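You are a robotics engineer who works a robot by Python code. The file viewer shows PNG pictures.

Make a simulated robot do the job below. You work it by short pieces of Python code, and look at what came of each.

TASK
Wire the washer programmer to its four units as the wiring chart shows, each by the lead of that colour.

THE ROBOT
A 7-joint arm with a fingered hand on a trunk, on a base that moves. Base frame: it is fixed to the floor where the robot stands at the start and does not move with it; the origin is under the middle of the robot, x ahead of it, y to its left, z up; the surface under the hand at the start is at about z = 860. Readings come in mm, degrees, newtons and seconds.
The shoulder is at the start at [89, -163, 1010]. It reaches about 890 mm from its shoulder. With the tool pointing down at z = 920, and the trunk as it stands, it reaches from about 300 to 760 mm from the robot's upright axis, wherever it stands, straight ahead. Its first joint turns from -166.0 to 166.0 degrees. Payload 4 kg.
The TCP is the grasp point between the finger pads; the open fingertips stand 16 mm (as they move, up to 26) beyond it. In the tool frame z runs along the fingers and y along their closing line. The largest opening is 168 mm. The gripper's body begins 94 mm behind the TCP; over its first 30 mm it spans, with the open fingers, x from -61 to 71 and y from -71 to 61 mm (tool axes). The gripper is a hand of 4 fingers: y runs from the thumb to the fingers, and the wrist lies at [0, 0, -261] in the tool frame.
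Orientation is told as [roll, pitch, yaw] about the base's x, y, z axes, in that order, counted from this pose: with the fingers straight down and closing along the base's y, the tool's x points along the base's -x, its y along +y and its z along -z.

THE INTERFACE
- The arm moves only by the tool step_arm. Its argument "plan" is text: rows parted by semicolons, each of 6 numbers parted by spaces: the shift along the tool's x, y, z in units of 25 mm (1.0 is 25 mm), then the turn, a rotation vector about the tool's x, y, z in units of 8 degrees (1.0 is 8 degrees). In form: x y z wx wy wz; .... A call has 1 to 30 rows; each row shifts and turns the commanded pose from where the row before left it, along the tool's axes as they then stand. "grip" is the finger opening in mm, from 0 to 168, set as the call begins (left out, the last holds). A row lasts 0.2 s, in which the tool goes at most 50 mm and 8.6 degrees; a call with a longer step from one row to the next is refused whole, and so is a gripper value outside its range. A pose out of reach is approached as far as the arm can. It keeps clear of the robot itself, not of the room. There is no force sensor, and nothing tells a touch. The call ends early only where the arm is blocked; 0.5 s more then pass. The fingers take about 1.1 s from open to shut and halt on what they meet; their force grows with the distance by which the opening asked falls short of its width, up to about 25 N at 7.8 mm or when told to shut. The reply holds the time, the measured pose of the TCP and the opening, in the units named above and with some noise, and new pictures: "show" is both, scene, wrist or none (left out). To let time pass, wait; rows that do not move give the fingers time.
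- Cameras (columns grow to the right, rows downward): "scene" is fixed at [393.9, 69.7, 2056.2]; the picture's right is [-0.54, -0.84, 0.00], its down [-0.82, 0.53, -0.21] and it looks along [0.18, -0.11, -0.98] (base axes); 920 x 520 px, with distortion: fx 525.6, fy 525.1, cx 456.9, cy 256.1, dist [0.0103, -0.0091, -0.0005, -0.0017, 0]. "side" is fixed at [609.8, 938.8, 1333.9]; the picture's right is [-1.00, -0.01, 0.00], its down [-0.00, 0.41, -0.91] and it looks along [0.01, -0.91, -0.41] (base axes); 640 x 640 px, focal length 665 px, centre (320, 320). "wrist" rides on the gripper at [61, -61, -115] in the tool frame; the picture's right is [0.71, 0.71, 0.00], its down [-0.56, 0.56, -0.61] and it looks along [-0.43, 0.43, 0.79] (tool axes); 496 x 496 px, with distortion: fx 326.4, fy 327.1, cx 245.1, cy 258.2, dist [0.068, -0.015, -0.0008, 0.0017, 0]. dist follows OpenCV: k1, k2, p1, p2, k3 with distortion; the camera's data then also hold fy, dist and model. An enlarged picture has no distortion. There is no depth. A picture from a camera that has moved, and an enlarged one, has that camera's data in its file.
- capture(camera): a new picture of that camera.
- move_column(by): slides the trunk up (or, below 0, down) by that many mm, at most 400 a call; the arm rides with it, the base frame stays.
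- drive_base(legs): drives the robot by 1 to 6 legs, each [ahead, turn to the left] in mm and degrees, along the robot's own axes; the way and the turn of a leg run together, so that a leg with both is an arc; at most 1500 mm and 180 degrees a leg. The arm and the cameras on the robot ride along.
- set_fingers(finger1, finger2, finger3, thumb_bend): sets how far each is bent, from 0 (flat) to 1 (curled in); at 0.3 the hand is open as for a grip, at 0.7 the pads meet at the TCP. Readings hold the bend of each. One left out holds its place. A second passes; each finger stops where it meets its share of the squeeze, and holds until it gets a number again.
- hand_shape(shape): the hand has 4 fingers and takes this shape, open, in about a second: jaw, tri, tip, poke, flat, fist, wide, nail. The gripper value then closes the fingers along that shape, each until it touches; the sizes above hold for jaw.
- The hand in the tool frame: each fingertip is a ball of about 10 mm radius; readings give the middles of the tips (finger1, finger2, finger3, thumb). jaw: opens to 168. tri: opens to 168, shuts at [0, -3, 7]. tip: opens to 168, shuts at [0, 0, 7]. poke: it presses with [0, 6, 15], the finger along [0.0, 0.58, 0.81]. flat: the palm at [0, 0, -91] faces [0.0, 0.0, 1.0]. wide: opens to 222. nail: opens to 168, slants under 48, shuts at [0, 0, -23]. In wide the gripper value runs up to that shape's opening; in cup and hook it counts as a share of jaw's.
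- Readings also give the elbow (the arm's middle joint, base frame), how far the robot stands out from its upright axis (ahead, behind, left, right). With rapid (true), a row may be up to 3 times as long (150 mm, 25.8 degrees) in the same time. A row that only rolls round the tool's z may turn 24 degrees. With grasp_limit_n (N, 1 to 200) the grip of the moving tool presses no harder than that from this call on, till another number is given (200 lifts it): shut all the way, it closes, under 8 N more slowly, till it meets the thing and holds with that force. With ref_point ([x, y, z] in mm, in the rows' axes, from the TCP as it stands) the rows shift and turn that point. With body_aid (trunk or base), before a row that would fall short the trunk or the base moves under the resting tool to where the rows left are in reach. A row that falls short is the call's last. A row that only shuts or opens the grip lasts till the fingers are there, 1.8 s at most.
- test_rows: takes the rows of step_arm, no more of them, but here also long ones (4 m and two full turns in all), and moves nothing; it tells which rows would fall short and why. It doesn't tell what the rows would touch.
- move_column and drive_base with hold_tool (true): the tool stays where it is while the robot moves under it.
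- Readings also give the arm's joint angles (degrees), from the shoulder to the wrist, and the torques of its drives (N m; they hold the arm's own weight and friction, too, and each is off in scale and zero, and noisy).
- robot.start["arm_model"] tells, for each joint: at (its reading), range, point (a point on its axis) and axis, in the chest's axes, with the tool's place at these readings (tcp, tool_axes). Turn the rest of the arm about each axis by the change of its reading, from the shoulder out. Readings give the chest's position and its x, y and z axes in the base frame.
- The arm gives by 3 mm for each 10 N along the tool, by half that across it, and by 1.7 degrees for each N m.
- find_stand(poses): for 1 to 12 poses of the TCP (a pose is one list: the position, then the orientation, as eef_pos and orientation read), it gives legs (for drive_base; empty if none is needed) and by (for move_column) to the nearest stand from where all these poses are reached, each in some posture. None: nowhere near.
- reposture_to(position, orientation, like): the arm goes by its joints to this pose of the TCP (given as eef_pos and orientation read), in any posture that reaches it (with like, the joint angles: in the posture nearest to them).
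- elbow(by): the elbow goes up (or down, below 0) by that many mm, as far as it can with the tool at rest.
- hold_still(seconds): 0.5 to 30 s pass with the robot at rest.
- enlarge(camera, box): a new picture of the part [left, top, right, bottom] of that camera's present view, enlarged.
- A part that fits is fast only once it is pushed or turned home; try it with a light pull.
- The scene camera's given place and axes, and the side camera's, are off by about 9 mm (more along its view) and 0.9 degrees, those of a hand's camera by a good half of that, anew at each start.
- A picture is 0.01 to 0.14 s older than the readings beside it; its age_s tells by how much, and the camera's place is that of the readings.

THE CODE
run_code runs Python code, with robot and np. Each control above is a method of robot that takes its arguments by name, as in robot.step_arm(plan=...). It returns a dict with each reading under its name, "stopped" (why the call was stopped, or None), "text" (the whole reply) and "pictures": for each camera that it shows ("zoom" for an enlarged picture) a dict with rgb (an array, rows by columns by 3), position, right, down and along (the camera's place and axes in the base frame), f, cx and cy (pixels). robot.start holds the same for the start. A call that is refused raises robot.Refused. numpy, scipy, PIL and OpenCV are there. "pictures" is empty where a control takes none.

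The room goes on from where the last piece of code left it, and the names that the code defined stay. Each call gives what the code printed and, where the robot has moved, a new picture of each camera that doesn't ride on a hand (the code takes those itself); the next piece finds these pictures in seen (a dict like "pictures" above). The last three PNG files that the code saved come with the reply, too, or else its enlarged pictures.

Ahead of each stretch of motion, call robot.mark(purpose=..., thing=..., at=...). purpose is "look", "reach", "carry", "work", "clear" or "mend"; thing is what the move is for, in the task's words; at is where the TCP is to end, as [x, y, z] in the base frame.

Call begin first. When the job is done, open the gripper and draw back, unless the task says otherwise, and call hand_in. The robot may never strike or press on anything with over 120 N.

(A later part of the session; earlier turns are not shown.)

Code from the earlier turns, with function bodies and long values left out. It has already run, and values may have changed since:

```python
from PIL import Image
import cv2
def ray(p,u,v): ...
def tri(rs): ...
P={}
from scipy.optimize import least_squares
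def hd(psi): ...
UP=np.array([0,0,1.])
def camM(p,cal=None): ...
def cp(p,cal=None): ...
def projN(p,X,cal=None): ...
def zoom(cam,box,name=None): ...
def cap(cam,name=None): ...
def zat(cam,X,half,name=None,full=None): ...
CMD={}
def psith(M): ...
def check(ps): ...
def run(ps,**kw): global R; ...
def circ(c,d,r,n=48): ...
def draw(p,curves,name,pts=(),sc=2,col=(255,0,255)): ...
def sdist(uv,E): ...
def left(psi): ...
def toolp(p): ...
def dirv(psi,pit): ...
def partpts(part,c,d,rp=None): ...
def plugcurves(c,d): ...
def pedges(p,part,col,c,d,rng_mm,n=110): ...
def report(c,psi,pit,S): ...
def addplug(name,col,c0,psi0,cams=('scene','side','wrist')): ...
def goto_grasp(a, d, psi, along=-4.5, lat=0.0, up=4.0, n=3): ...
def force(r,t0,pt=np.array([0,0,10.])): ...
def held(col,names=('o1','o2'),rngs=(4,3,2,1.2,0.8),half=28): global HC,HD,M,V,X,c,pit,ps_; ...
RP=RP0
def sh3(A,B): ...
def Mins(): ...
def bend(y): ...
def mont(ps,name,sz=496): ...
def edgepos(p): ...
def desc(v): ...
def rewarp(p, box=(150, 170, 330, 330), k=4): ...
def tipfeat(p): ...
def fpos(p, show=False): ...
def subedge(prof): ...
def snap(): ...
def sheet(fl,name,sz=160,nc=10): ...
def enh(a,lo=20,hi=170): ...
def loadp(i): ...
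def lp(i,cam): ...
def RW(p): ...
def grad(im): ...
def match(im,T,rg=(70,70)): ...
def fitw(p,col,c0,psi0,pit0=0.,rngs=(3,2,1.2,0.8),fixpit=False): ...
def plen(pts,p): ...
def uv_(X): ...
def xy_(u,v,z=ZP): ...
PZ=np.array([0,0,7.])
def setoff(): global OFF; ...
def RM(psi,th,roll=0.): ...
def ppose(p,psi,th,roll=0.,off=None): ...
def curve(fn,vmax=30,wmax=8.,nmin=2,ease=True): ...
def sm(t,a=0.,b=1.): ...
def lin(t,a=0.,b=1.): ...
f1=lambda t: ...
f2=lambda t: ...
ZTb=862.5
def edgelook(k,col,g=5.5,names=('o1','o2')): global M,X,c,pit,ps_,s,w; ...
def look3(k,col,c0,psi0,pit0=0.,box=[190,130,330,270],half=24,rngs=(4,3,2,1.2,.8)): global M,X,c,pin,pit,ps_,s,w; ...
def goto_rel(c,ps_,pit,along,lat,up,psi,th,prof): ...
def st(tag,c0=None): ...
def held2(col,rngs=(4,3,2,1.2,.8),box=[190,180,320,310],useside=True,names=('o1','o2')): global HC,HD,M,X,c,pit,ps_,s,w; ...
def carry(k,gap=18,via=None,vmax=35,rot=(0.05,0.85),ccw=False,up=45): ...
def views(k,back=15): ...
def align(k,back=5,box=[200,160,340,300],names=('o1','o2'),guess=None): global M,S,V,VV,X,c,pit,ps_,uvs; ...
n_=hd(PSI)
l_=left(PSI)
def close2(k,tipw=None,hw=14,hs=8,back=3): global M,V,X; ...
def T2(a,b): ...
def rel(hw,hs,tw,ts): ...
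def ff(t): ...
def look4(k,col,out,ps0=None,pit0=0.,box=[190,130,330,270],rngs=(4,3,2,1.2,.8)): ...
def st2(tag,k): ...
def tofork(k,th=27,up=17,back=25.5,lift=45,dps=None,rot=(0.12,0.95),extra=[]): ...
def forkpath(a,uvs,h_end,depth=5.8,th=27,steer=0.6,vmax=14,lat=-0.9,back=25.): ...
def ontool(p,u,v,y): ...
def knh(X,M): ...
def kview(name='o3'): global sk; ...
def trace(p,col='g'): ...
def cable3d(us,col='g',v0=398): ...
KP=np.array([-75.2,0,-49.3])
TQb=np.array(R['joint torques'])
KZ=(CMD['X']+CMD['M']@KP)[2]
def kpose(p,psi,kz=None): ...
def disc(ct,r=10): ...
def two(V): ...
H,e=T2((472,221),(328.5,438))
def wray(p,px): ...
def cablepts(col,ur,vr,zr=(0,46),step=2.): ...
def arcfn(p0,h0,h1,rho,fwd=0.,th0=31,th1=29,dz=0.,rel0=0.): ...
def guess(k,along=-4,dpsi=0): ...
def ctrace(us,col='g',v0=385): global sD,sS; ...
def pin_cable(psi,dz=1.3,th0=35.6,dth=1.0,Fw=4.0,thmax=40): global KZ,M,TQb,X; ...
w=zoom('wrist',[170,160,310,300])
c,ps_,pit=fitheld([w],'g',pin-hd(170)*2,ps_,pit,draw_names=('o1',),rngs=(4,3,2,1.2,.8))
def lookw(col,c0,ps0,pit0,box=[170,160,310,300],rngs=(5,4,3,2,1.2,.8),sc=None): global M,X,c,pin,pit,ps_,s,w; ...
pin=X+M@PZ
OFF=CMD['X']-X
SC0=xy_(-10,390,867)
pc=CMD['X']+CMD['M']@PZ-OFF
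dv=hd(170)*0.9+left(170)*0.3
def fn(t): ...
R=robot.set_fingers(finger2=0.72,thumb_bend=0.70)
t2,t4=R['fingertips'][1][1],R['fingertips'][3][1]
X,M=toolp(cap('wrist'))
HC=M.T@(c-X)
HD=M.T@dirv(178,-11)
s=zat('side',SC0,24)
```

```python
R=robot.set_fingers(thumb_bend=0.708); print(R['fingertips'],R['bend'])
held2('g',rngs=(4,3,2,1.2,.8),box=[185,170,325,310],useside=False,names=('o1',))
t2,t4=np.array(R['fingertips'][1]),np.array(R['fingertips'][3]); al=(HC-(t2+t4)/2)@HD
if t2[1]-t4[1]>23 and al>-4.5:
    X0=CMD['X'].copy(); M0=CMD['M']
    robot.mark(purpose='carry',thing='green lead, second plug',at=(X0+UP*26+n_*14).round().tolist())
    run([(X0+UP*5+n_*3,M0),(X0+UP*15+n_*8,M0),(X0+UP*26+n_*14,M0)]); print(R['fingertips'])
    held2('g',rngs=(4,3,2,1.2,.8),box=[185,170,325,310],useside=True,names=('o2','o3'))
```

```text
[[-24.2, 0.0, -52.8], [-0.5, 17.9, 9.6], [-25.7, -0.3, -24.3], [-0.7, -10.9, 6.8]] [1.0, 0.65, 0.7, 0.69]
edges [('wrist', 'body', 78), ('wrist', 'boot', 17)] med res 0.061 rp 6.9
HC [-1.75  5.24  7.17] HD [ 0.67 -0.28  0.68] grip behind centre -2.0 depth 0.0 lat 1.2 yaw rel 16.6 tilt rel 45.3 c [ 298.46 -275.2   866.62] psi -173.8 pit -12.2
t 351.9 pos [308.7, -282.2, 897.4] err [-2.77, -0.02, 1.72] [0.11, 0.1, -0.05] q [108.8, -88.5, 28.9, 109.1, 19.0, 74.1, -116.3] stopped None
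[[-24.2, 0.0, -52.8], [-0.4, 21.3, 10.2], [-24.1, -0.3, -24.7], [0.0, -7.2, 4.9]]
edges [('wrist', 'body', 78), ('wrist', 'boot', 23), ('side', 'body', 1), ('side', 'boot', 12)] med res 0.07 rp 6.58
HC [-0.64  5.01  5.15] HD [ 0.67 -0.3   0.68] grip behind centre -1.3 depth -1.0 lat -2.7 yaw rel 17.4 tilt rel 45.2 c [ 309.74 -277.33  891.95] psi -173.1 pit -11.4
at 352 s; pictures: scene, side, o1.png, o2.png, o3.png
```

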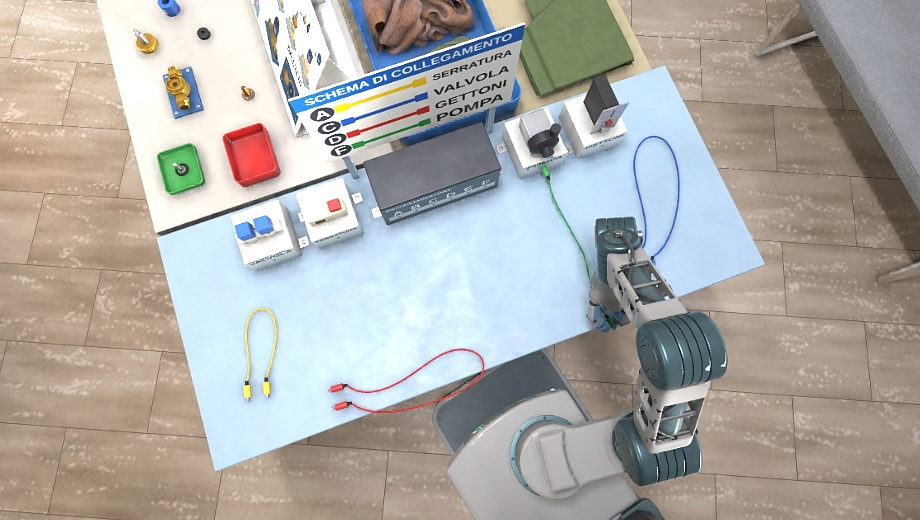

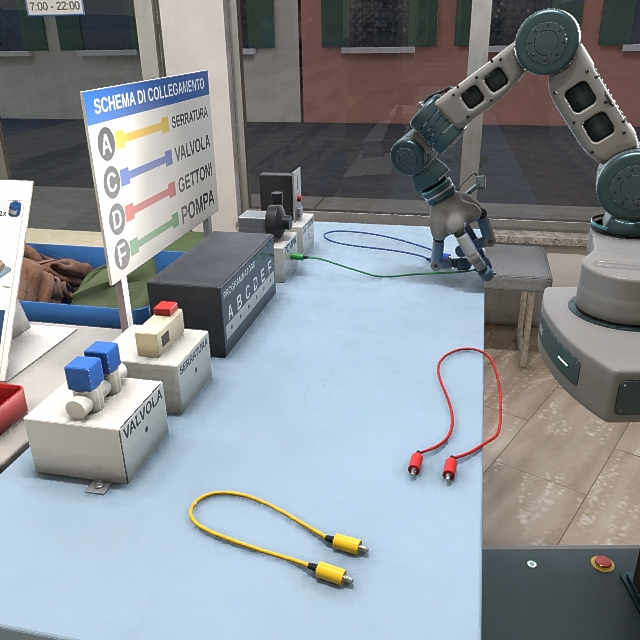

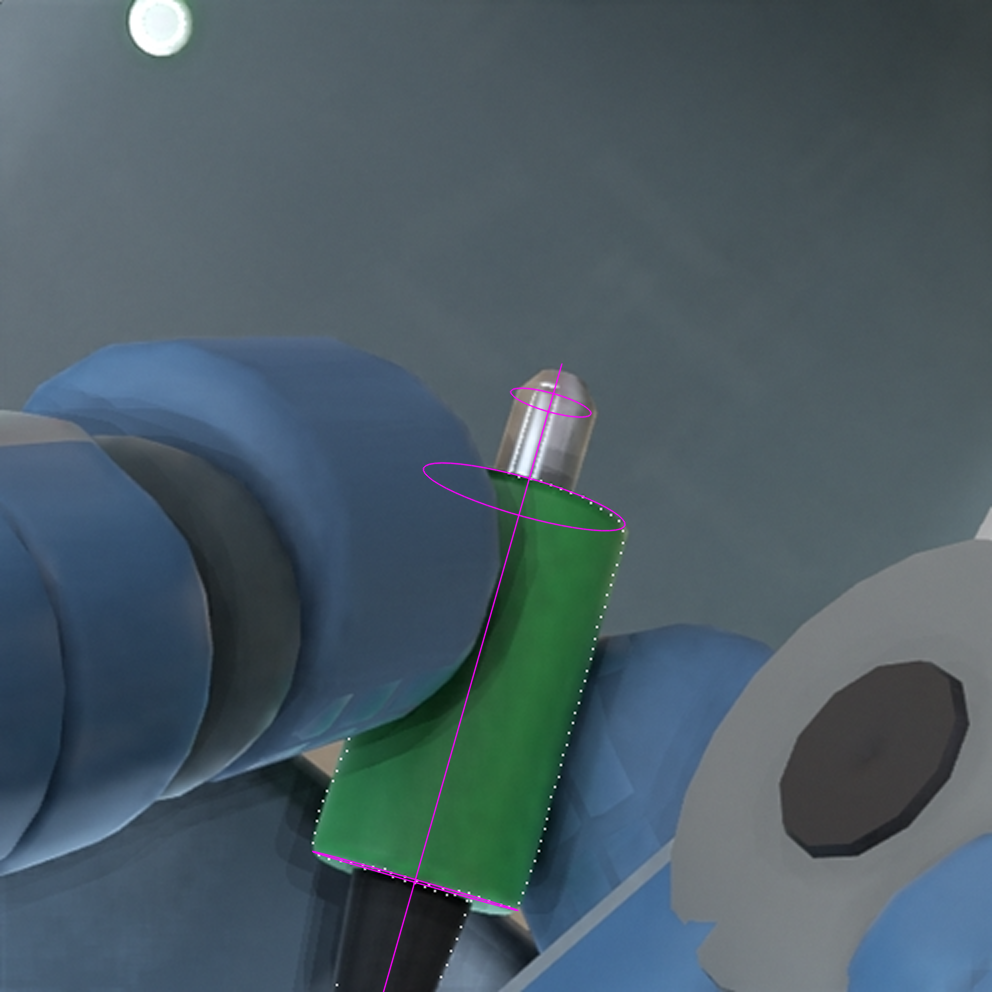

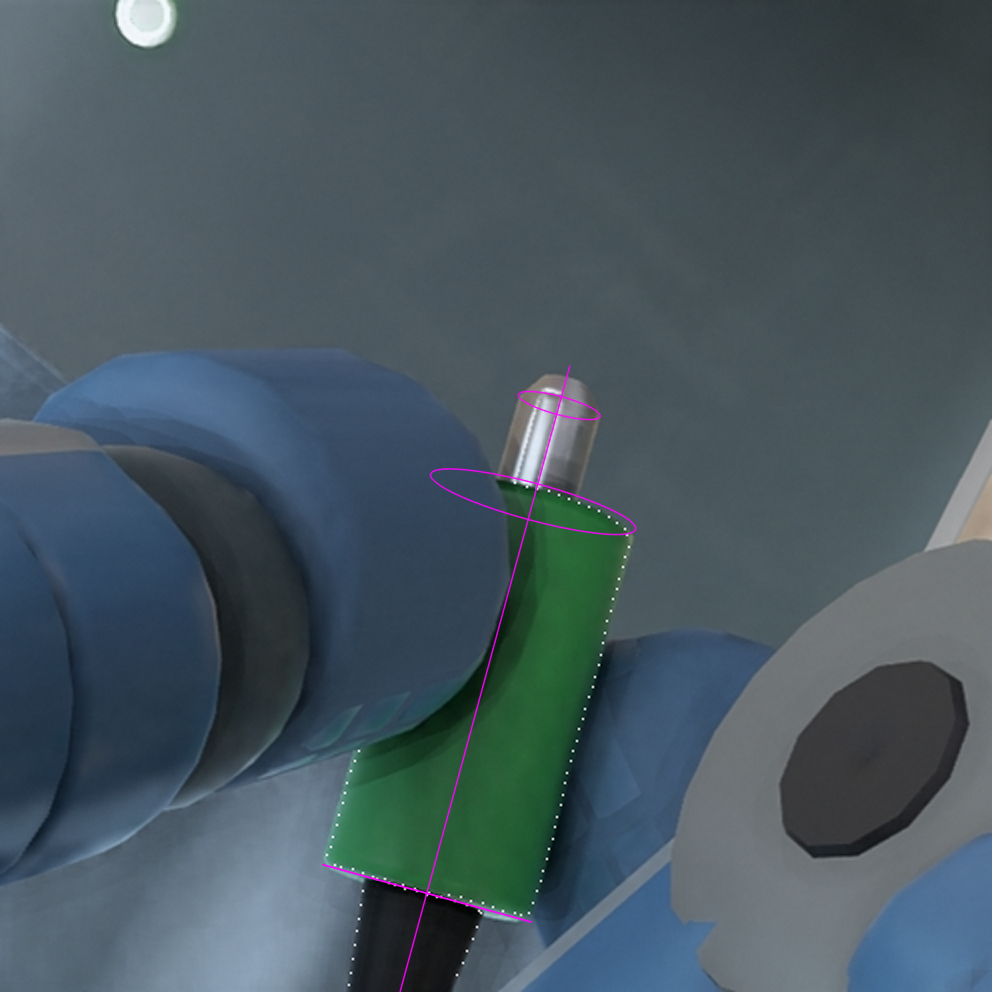

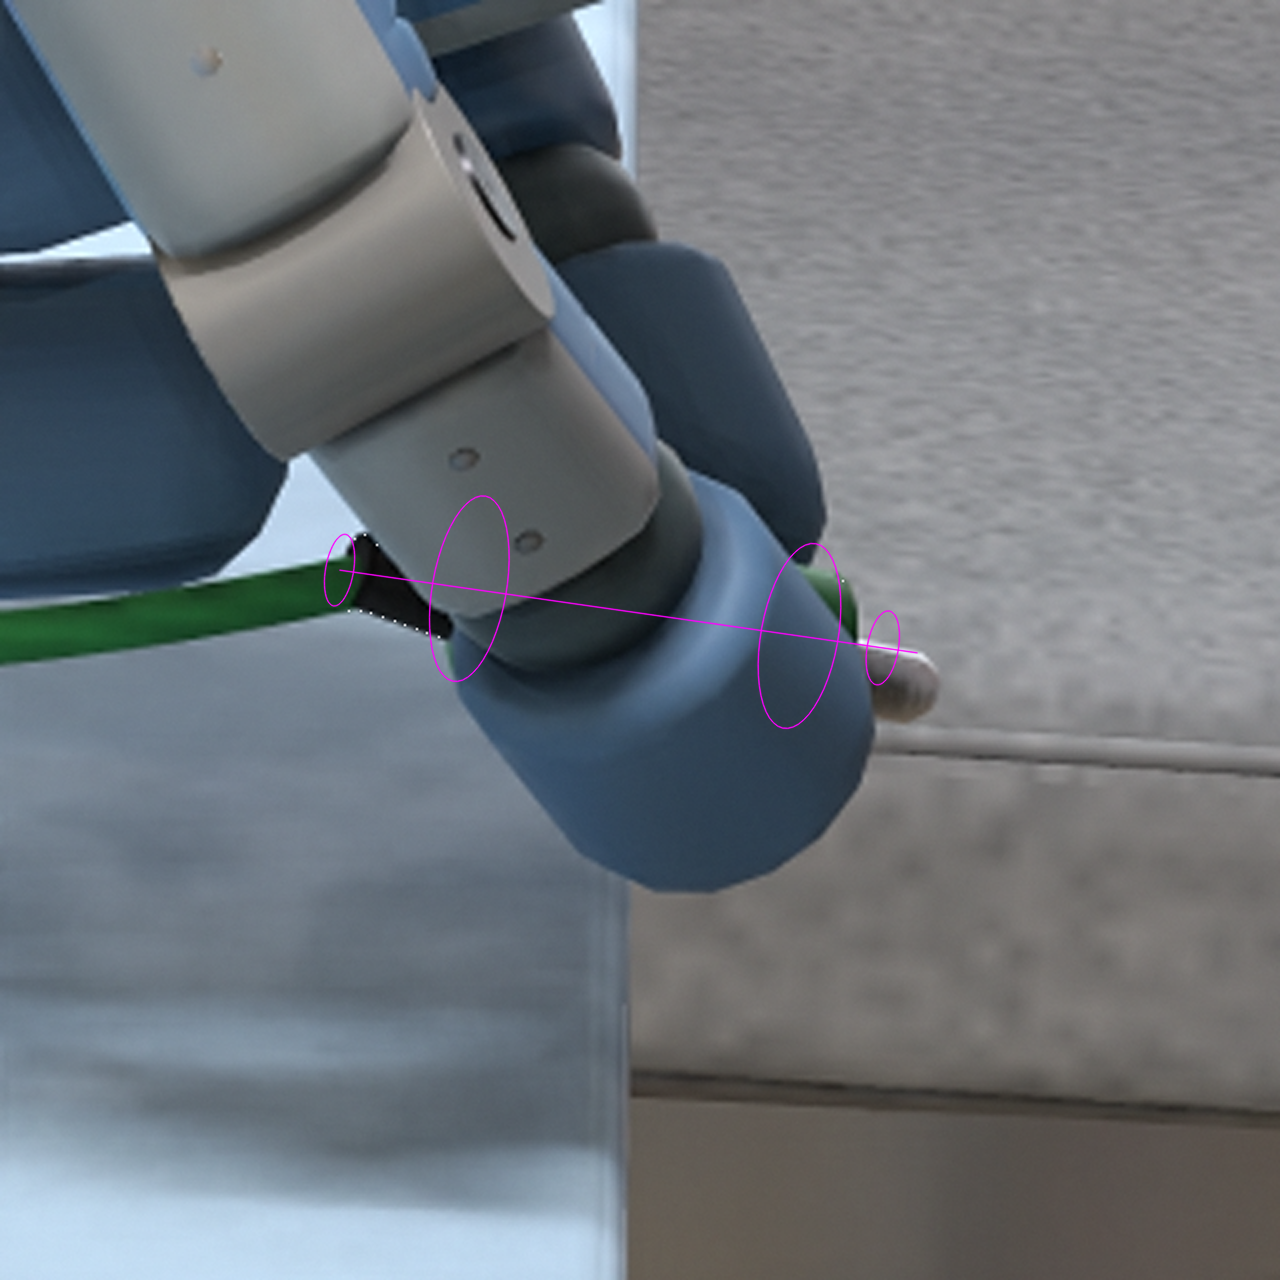

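```python
def fitpts(views,col,c0,psi0,pit0,pts,rngs=(2,1.2,.8),names=None,wp=4.,skip=()):
    # pts: (view index, distance along axis from centre, (u,v) in 2x picture)
    x=np.r_[c0,psi0,pit0,RP,0.]; x0=x.copy()
    for rg in rngs:
        EE=[(p,'body')+pedges(p,'body',col,x[:3],dirv(x[3],x[4]),rg) for i,p in enumerate(views) if i not in skip]
        def f(x):
            d=dirv(x[3],x[4]); r=[sdist(projN(p,partpts(part,x[:3],d,x[5])),E)/sc for p,part,E,sc in EE if len(E)]
            for i,s_,uv in pts:
                p=views[i]; sc=p['f']/np.linalg.norm(x[:3]-camM(p)[1]); q=x[:3]+d*s_+(n_*x[6] if p['cam']=='side' else 0)
                r+=[(projN(p,q)[0]-((np.array(uv)+.5)/2-.5))/sc]*int(wp*4)
            return np.concatenate(r+[(x-x0)*[.02,.02,.02,.005,.005,1.,.1]])
        s=least_squares(f,x,loss='soft_l1',f_scale=0.3,x_scale=[1,1,1,3,3,.2,1]); x=s.x
    cc,d=x[:3],dirv(x[3],x[4]); print('rp %.2f side shift %.1f'%(x[5],x[6]),'psi %.1f pit %.1f'%(x[3],x[4]))
    if names:
        for p,nm in zip(views,names): draw(p,plugcurves(cc+(n_*x[6] if p['cam']=='side' else 0),d),nm)
    return cc,x[3],x[4]
def setH(c,ps_,pit,w):
    global HC,HD
    X,M=toolp(w); HC=M.T@(c-X); HD=M.T@dirv(ps_,pit); print('HC',HC,'HD',HD,'yaw rel %.1f tilt rel %.1f'%(-np.degrees(np.arcsin(HD[1])),np.degrees(np.arctan2(HD[2],HD[0]))))
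c,ps_,pit=fitpts([w,s],'g',c-UP,ps_,pit-3,[(0,22,(563,381)),(1,22,(930,688)),(1,-22.8,(358,573))],names=('o1','o2'),skip=(1,))
setH(c,ps_,pit,w)
OFF=np.array([1.0,1.5,-0.3]); P['F']=H.copy()
Mi=Mins(); print(psith(Mi))
ps=carry('F',gap=15,rot=(0.1,0.85),up=35); print(len(ps),check(ps),knh(*ps[-1])[2]-ZTb,[round((H-(ps[-1][0]+ps[-1][1]@np.array(t)))@n_,1) for t in ([0,21,10],[35,0,-41],[0,-7,5],[0,-42,-28],[61,-61,-115])])
```

```text
rp 6.64 side shift -1.3 psi -174.1 pit -14.2
HC [-1.4   5.73  6.11] HD [ 0.64 -0.28  0.71] yaw rel 16.1 tilt rel 48.1
(np.float64(-28.603121102606035), np.float64(46.89876877105143))
28 every row is in reach
fingertips at the last pose, as now bent (base frame): [[632.0, -170.0, 926.0], [677.0, -216.0, 899.0], [651.0, -178.0, 907.0], [688.0, -190.0, 905.0]] 14.854148143598763 [np.float64(36.9), np.float64(45.1), np.float64(32.7), np.float64(46.6), np.float64(64.3)]
at 352 s; pictures: scene, side, o1.png, o2.png
```

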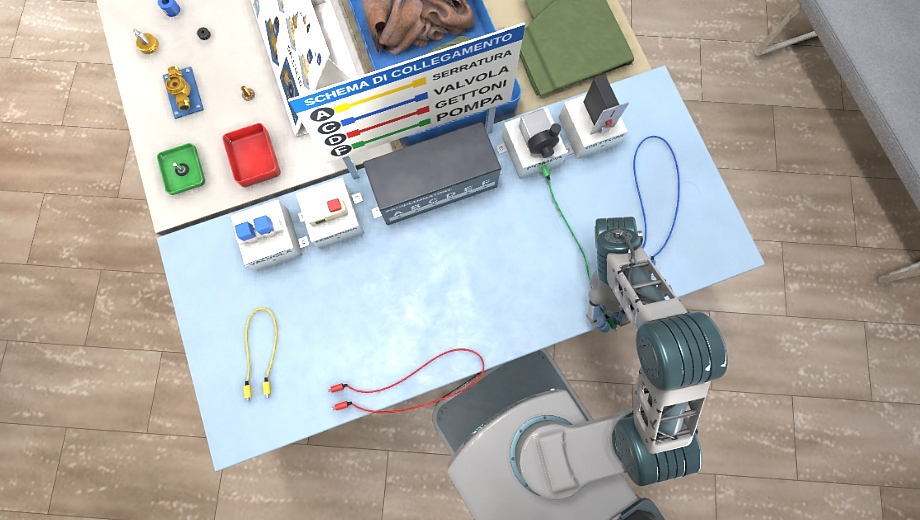

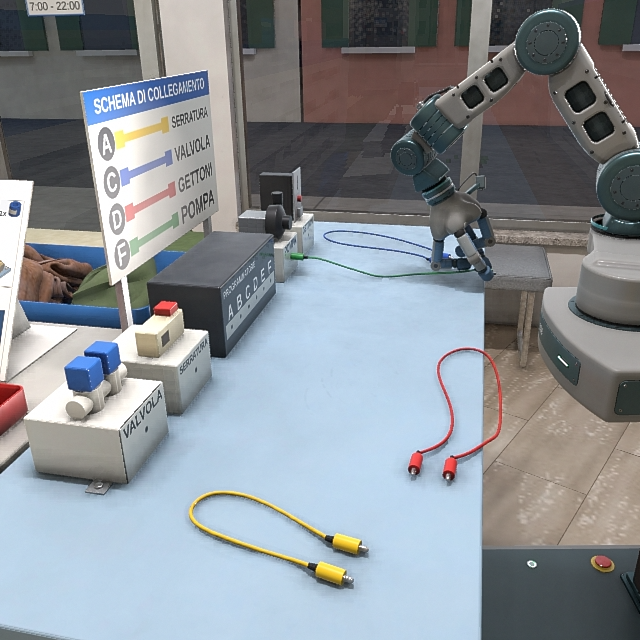

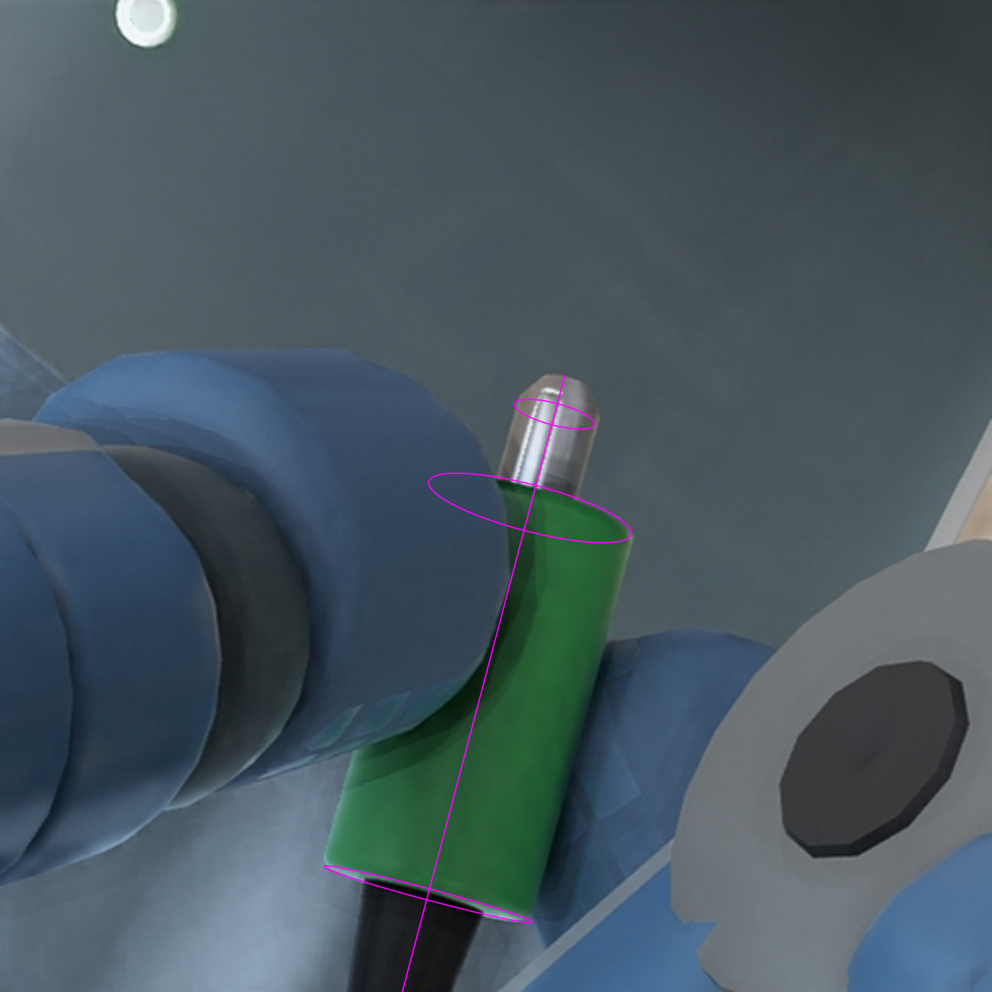

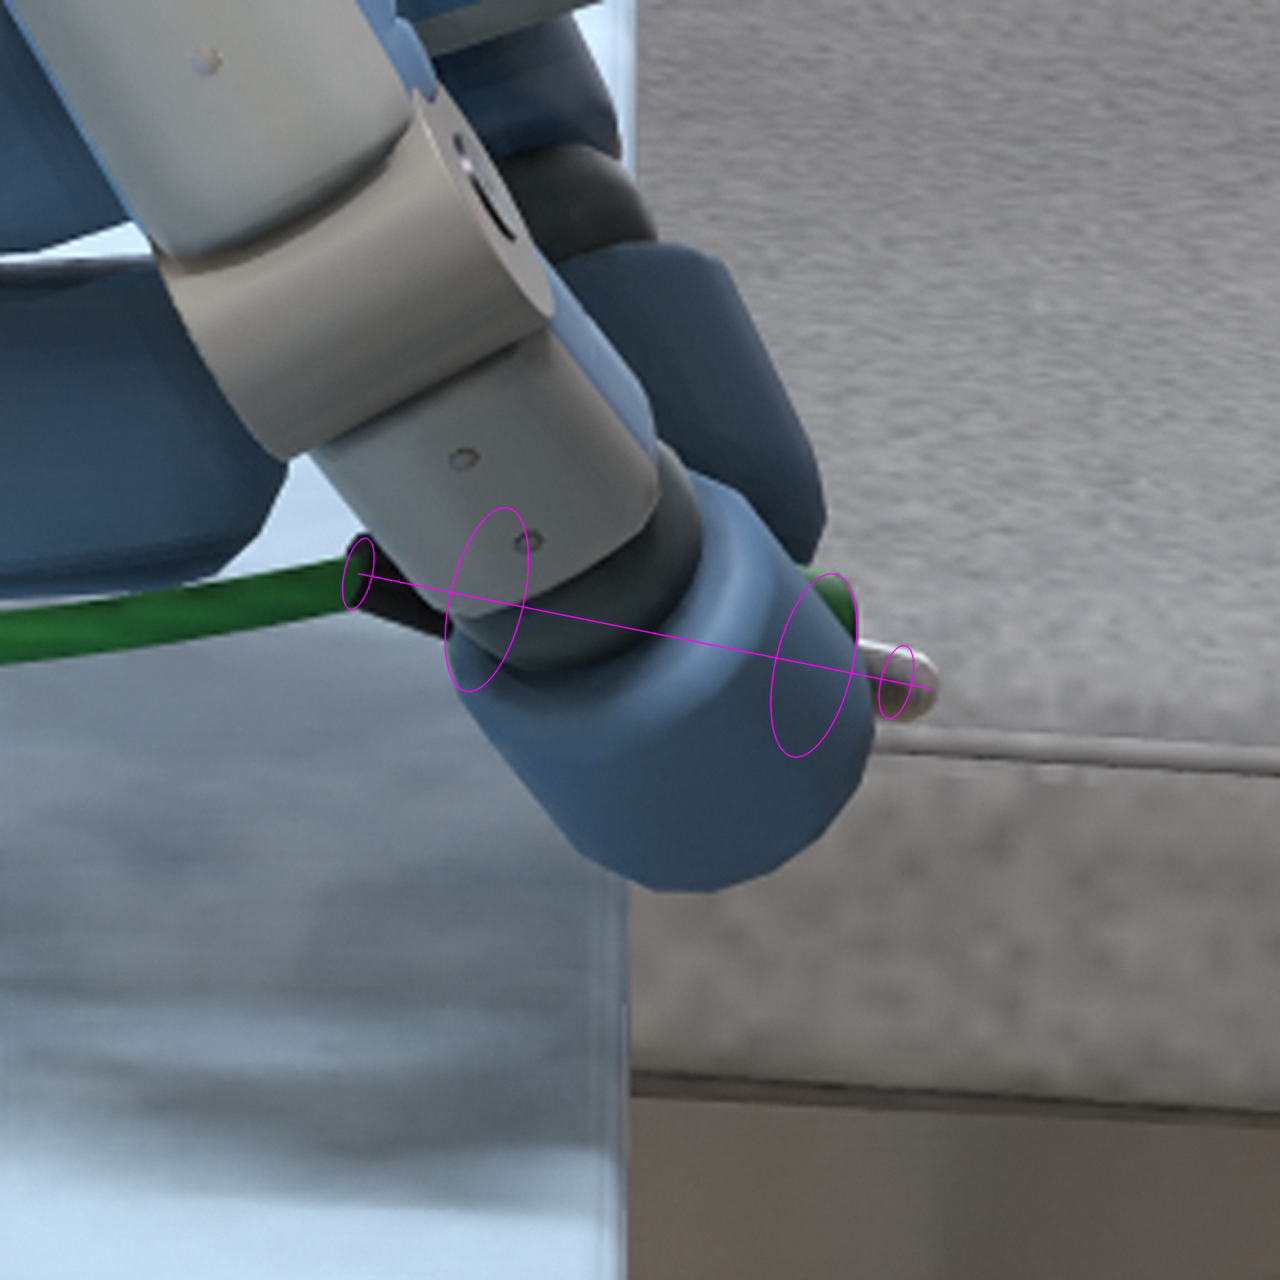

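```python
robot.mark(purpose='carry',thing='green lead, second plug to socket F',at=ps[-1][0].round().tolist())
run(ps); print(R['fingertips'])
def sockview(k,wbox=[200,165,340,305],back=22,hs=20):
    global w,s,X,M
    w=zoom('wrist',wbox); X,M=toolp(w); s=zat('side',P[k]-n_*back,hs); cc=X+M@HC
    draw(w,plugcurves(cc,M@HD)+[circ(P[k],n_,3.2)],'o1'); draw(s,plugcurves(cc,M@HD)+[circ(P[k],n_,3.2)],'o2')
sockview('F')
```

```text
t 358.3 pos [680.3, -194.9, 908.9] err [-2.27, -0.65, 0.52] [0.17, 0.29, -0.04] q [70.2, -84.8, 21.6, 130.5, 27.8, -10.2, 130.6] stopped None
[[-24.2, 0.0, -52.8], [-0.4, 21.3, 10.2], [-24.1, -0.3, -24.7], [0.1, -5.7, 3.9]]
at 358 s; pictures: scene, side, o1.png, o2.png
```

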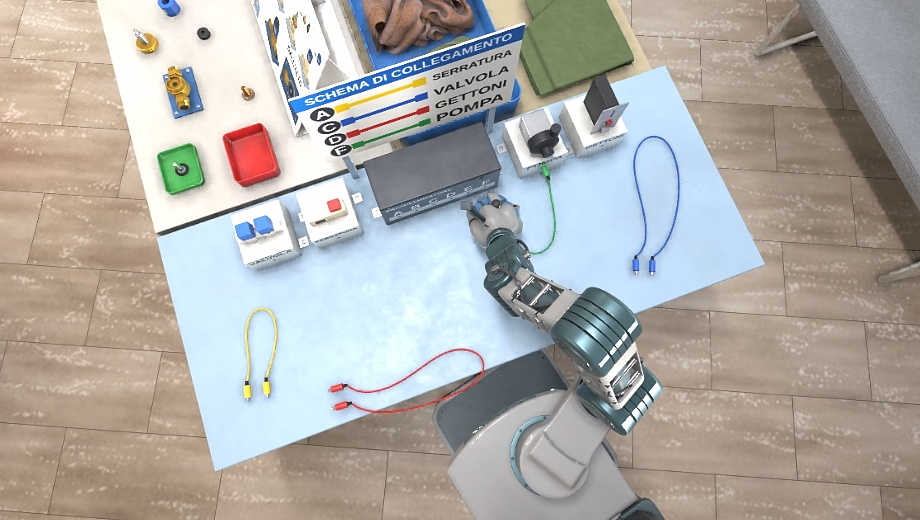

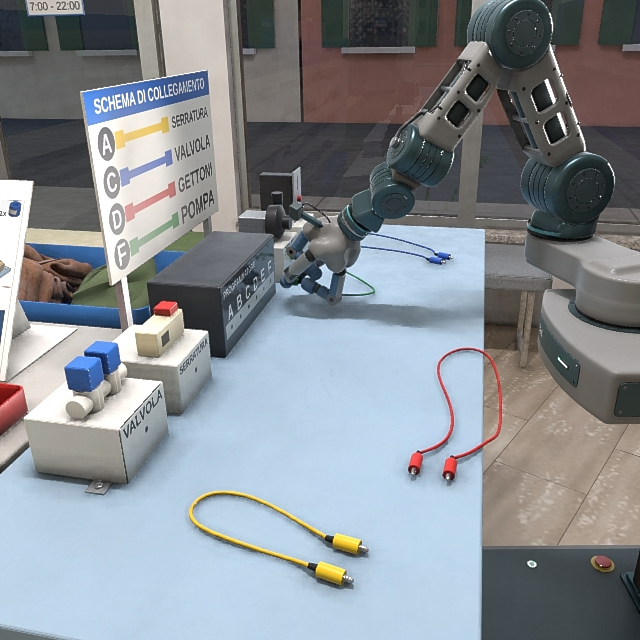

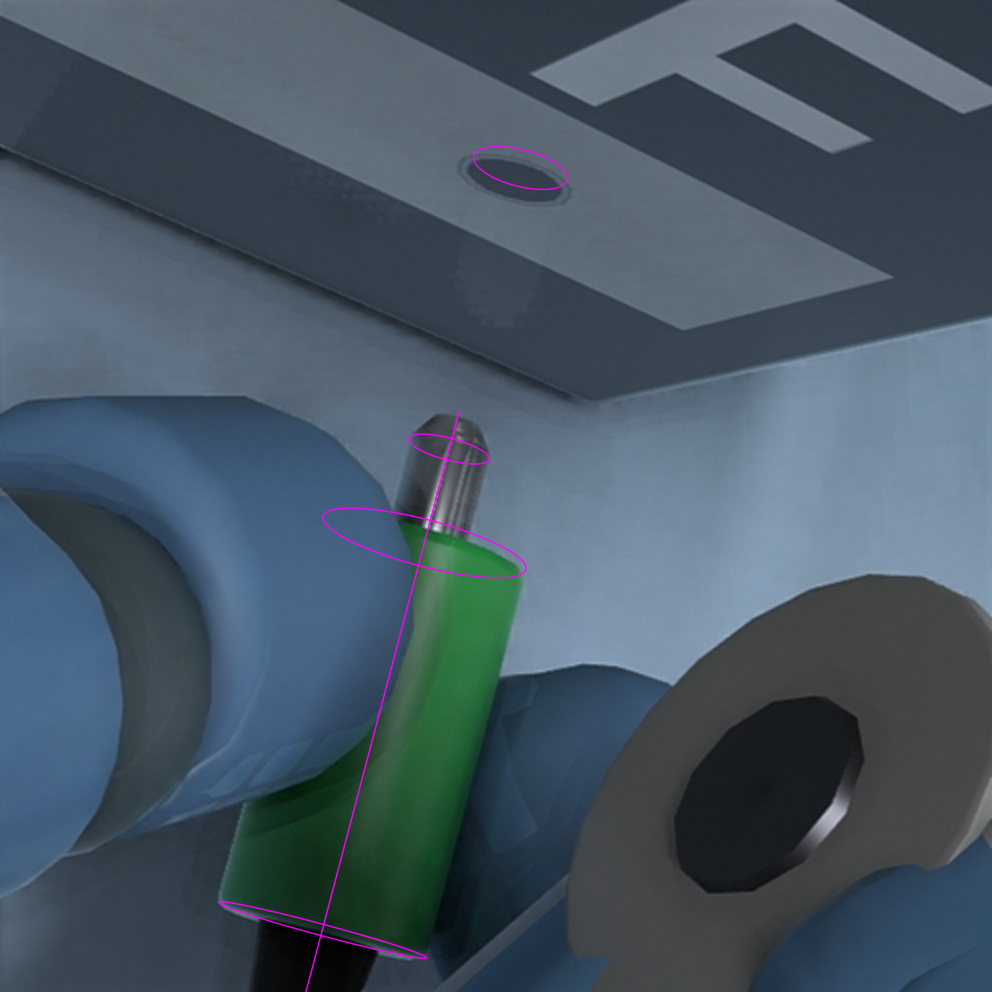

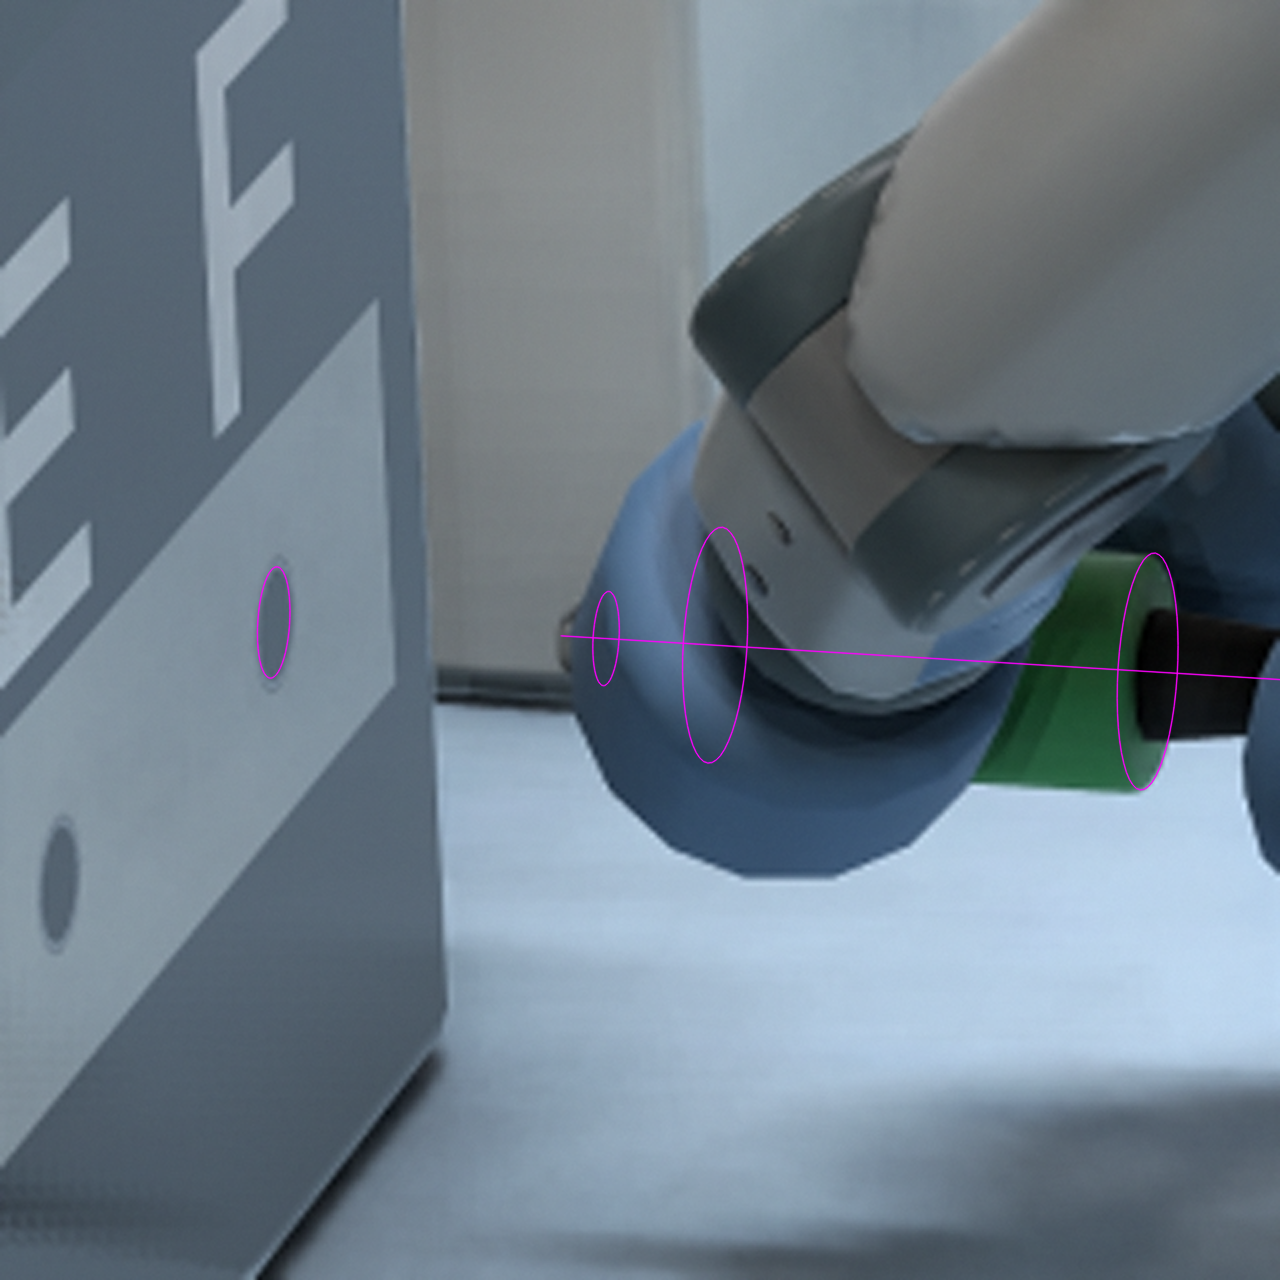

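```python
def T3(a,b): return tri([ray(cp(w),(a[0]+.5)/2-.5,(a[1]+.5)/2-.5),ray(cp(s),(b[0]+.5)/2-.5,(b[1]+.5)/2-.5)])
def rel3(hw,hs,tw,ts):
    H,e1=T3(hw,hs); T,e2=T3(tw,ts); d=T-H; print('tip-hole along %.2f left %.2f up %.2f'%(d@n_,d@l_,d[2]),np.round([e1[0],e2[0]],2),H); return d
d=rel3((516,180),(274,622),(455,419),(561,642))
def approach(d,gap):
    mv=-d-n_*gap; X0=CMD['X'].copy(); M0=CMD['M']; lat=mv-(mv@n_)*n_
    return run([(X0+lat*.7+n_*(mv@n_)*.3,M0),(X0+lat+n_*(mv@n_)*.75,M0),(X0+mv,M0)])
robot.mark(purpose='carry',thing='green plug into socket F',at=(CMD['X']-d+n_*6).round().tolist())
approach(d,3.0); print(R['fingertips']); TQb=np.array(R['joint torques'])
sockview('F',[235,190,295,250],back=20,hs=20)
```

```text
tip-hole along -16.99 left -0.16 up -0.05 [0.39 0.26] [ 717.81 -209.95  902.97]
t 359.2 pos [693.9, -197.8, 907.8] err [-2.36, -0.7, -0.63] [0.06, 0.36, 0.02] q [69.4, -82.3, 23.2, 127.7, 26.7, -9.8, 128.7] stopped None
[[-24.2, 0.0, -52.8], [-0.4, 21.3, 10.2], [-24.1, -0.3, -24.7], [0.1, -5.7, 3.9]]
at 359 s; pictures: scene, side, o1.png, o2.png
```

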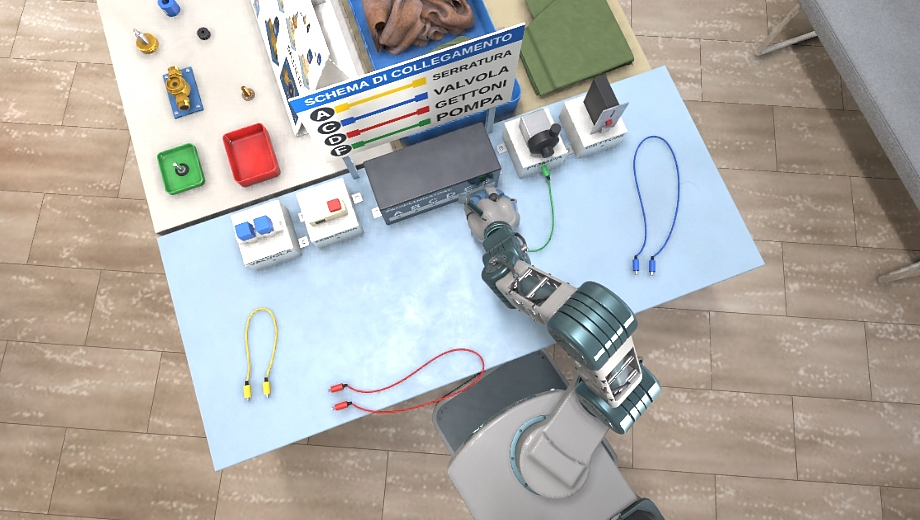

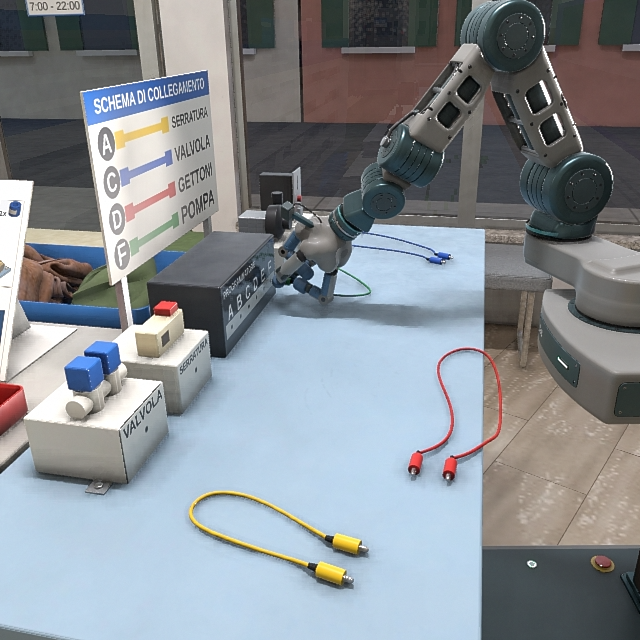

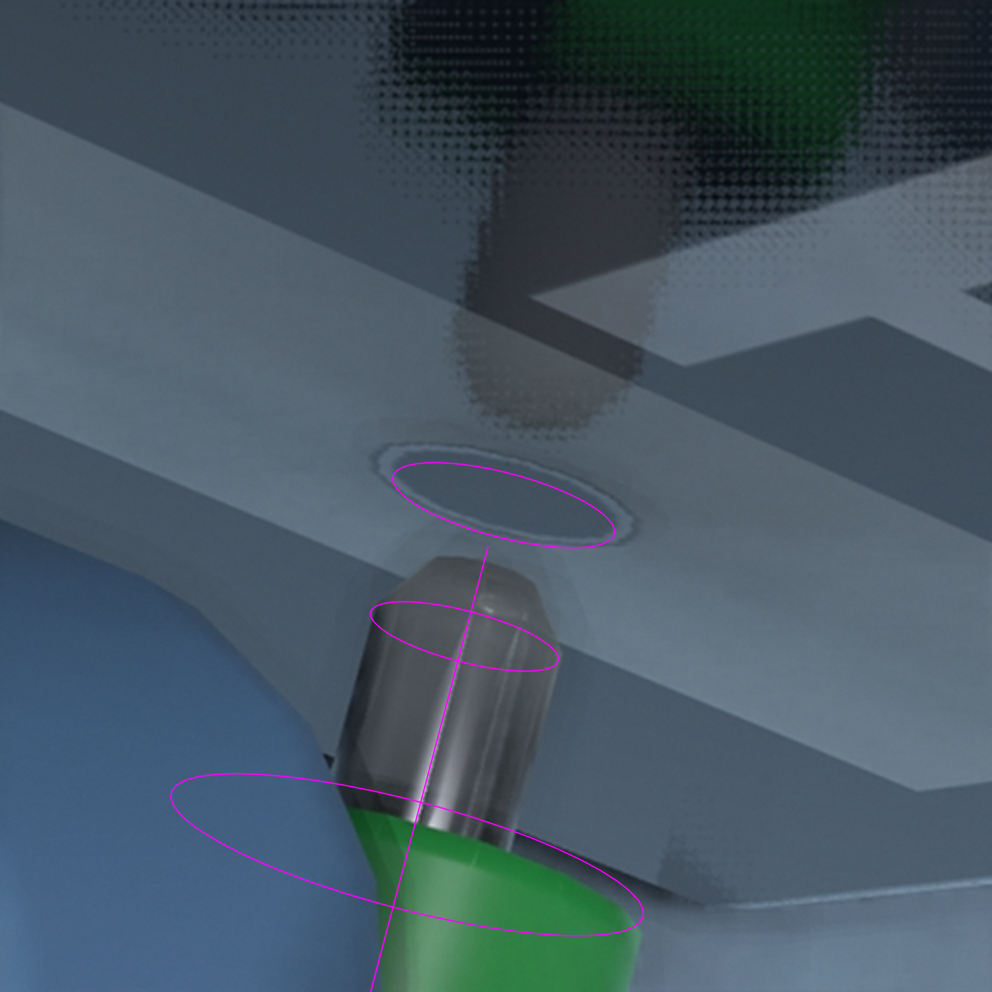

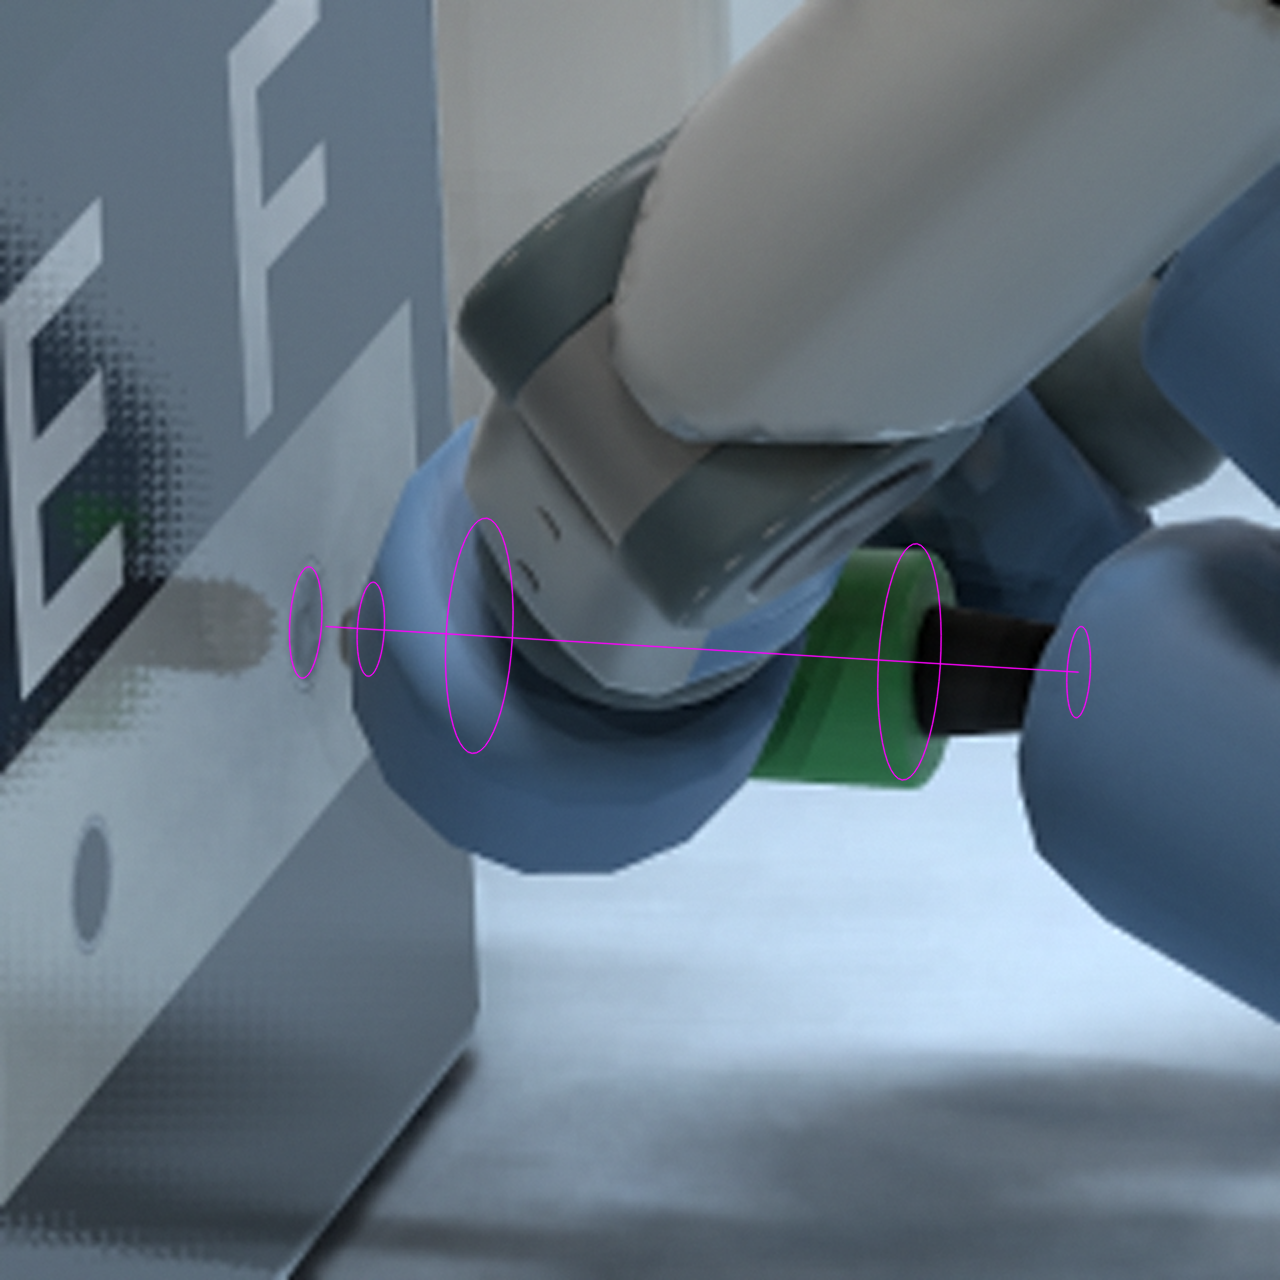

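```python
d=rel3((505,497),(306,622),(481,570),(342,637))
X0=CMD['X'].copy(); M0=CMD['M']; lat=-(d-(d@n_)*n_); g=-(d@n_)
robot.mark(purpose='work',thing='green plug into socket F',at=(X0+n_*(g+8)).round().tolist())
seq=[];seqs=[]
run([(X0+lat+n_*.5,M0),(X0+lat+n_*(g-.5),M0),(X0+lat+n_*(g+2),M0),(X0+lat+n_*(g+4.5),M0),(X0+lat+n_*(g+6.5),M0)])
print(force(R,TQb),R['fingertips'])
sockview('F',[215,180,315,280],back=20,hs=20)
```

```text
tip-hole along -1.98 left -0.33 up -0.91 [0.14 0.17] [ 718.33 -210.07  903.08]
t 360.5 pos [701.3, -198.9, 909.2] err [-3.31, -0.3, -0.14] [0.11, 0.33, -0.01] q [68.8, -81.2, 23.7, 126.3, 26.3, -9.1, 127.9] stopped None
[-5.3  0.1  0. ] [[-24.2, 0.0, -52.8], [0.2, 21.9, 10.2], [-24.1, -0.3, -24.7], [-0.1, -5.4, 4.3]]
at 360 s; pictures: scene, side, o1.png, o2.png
```

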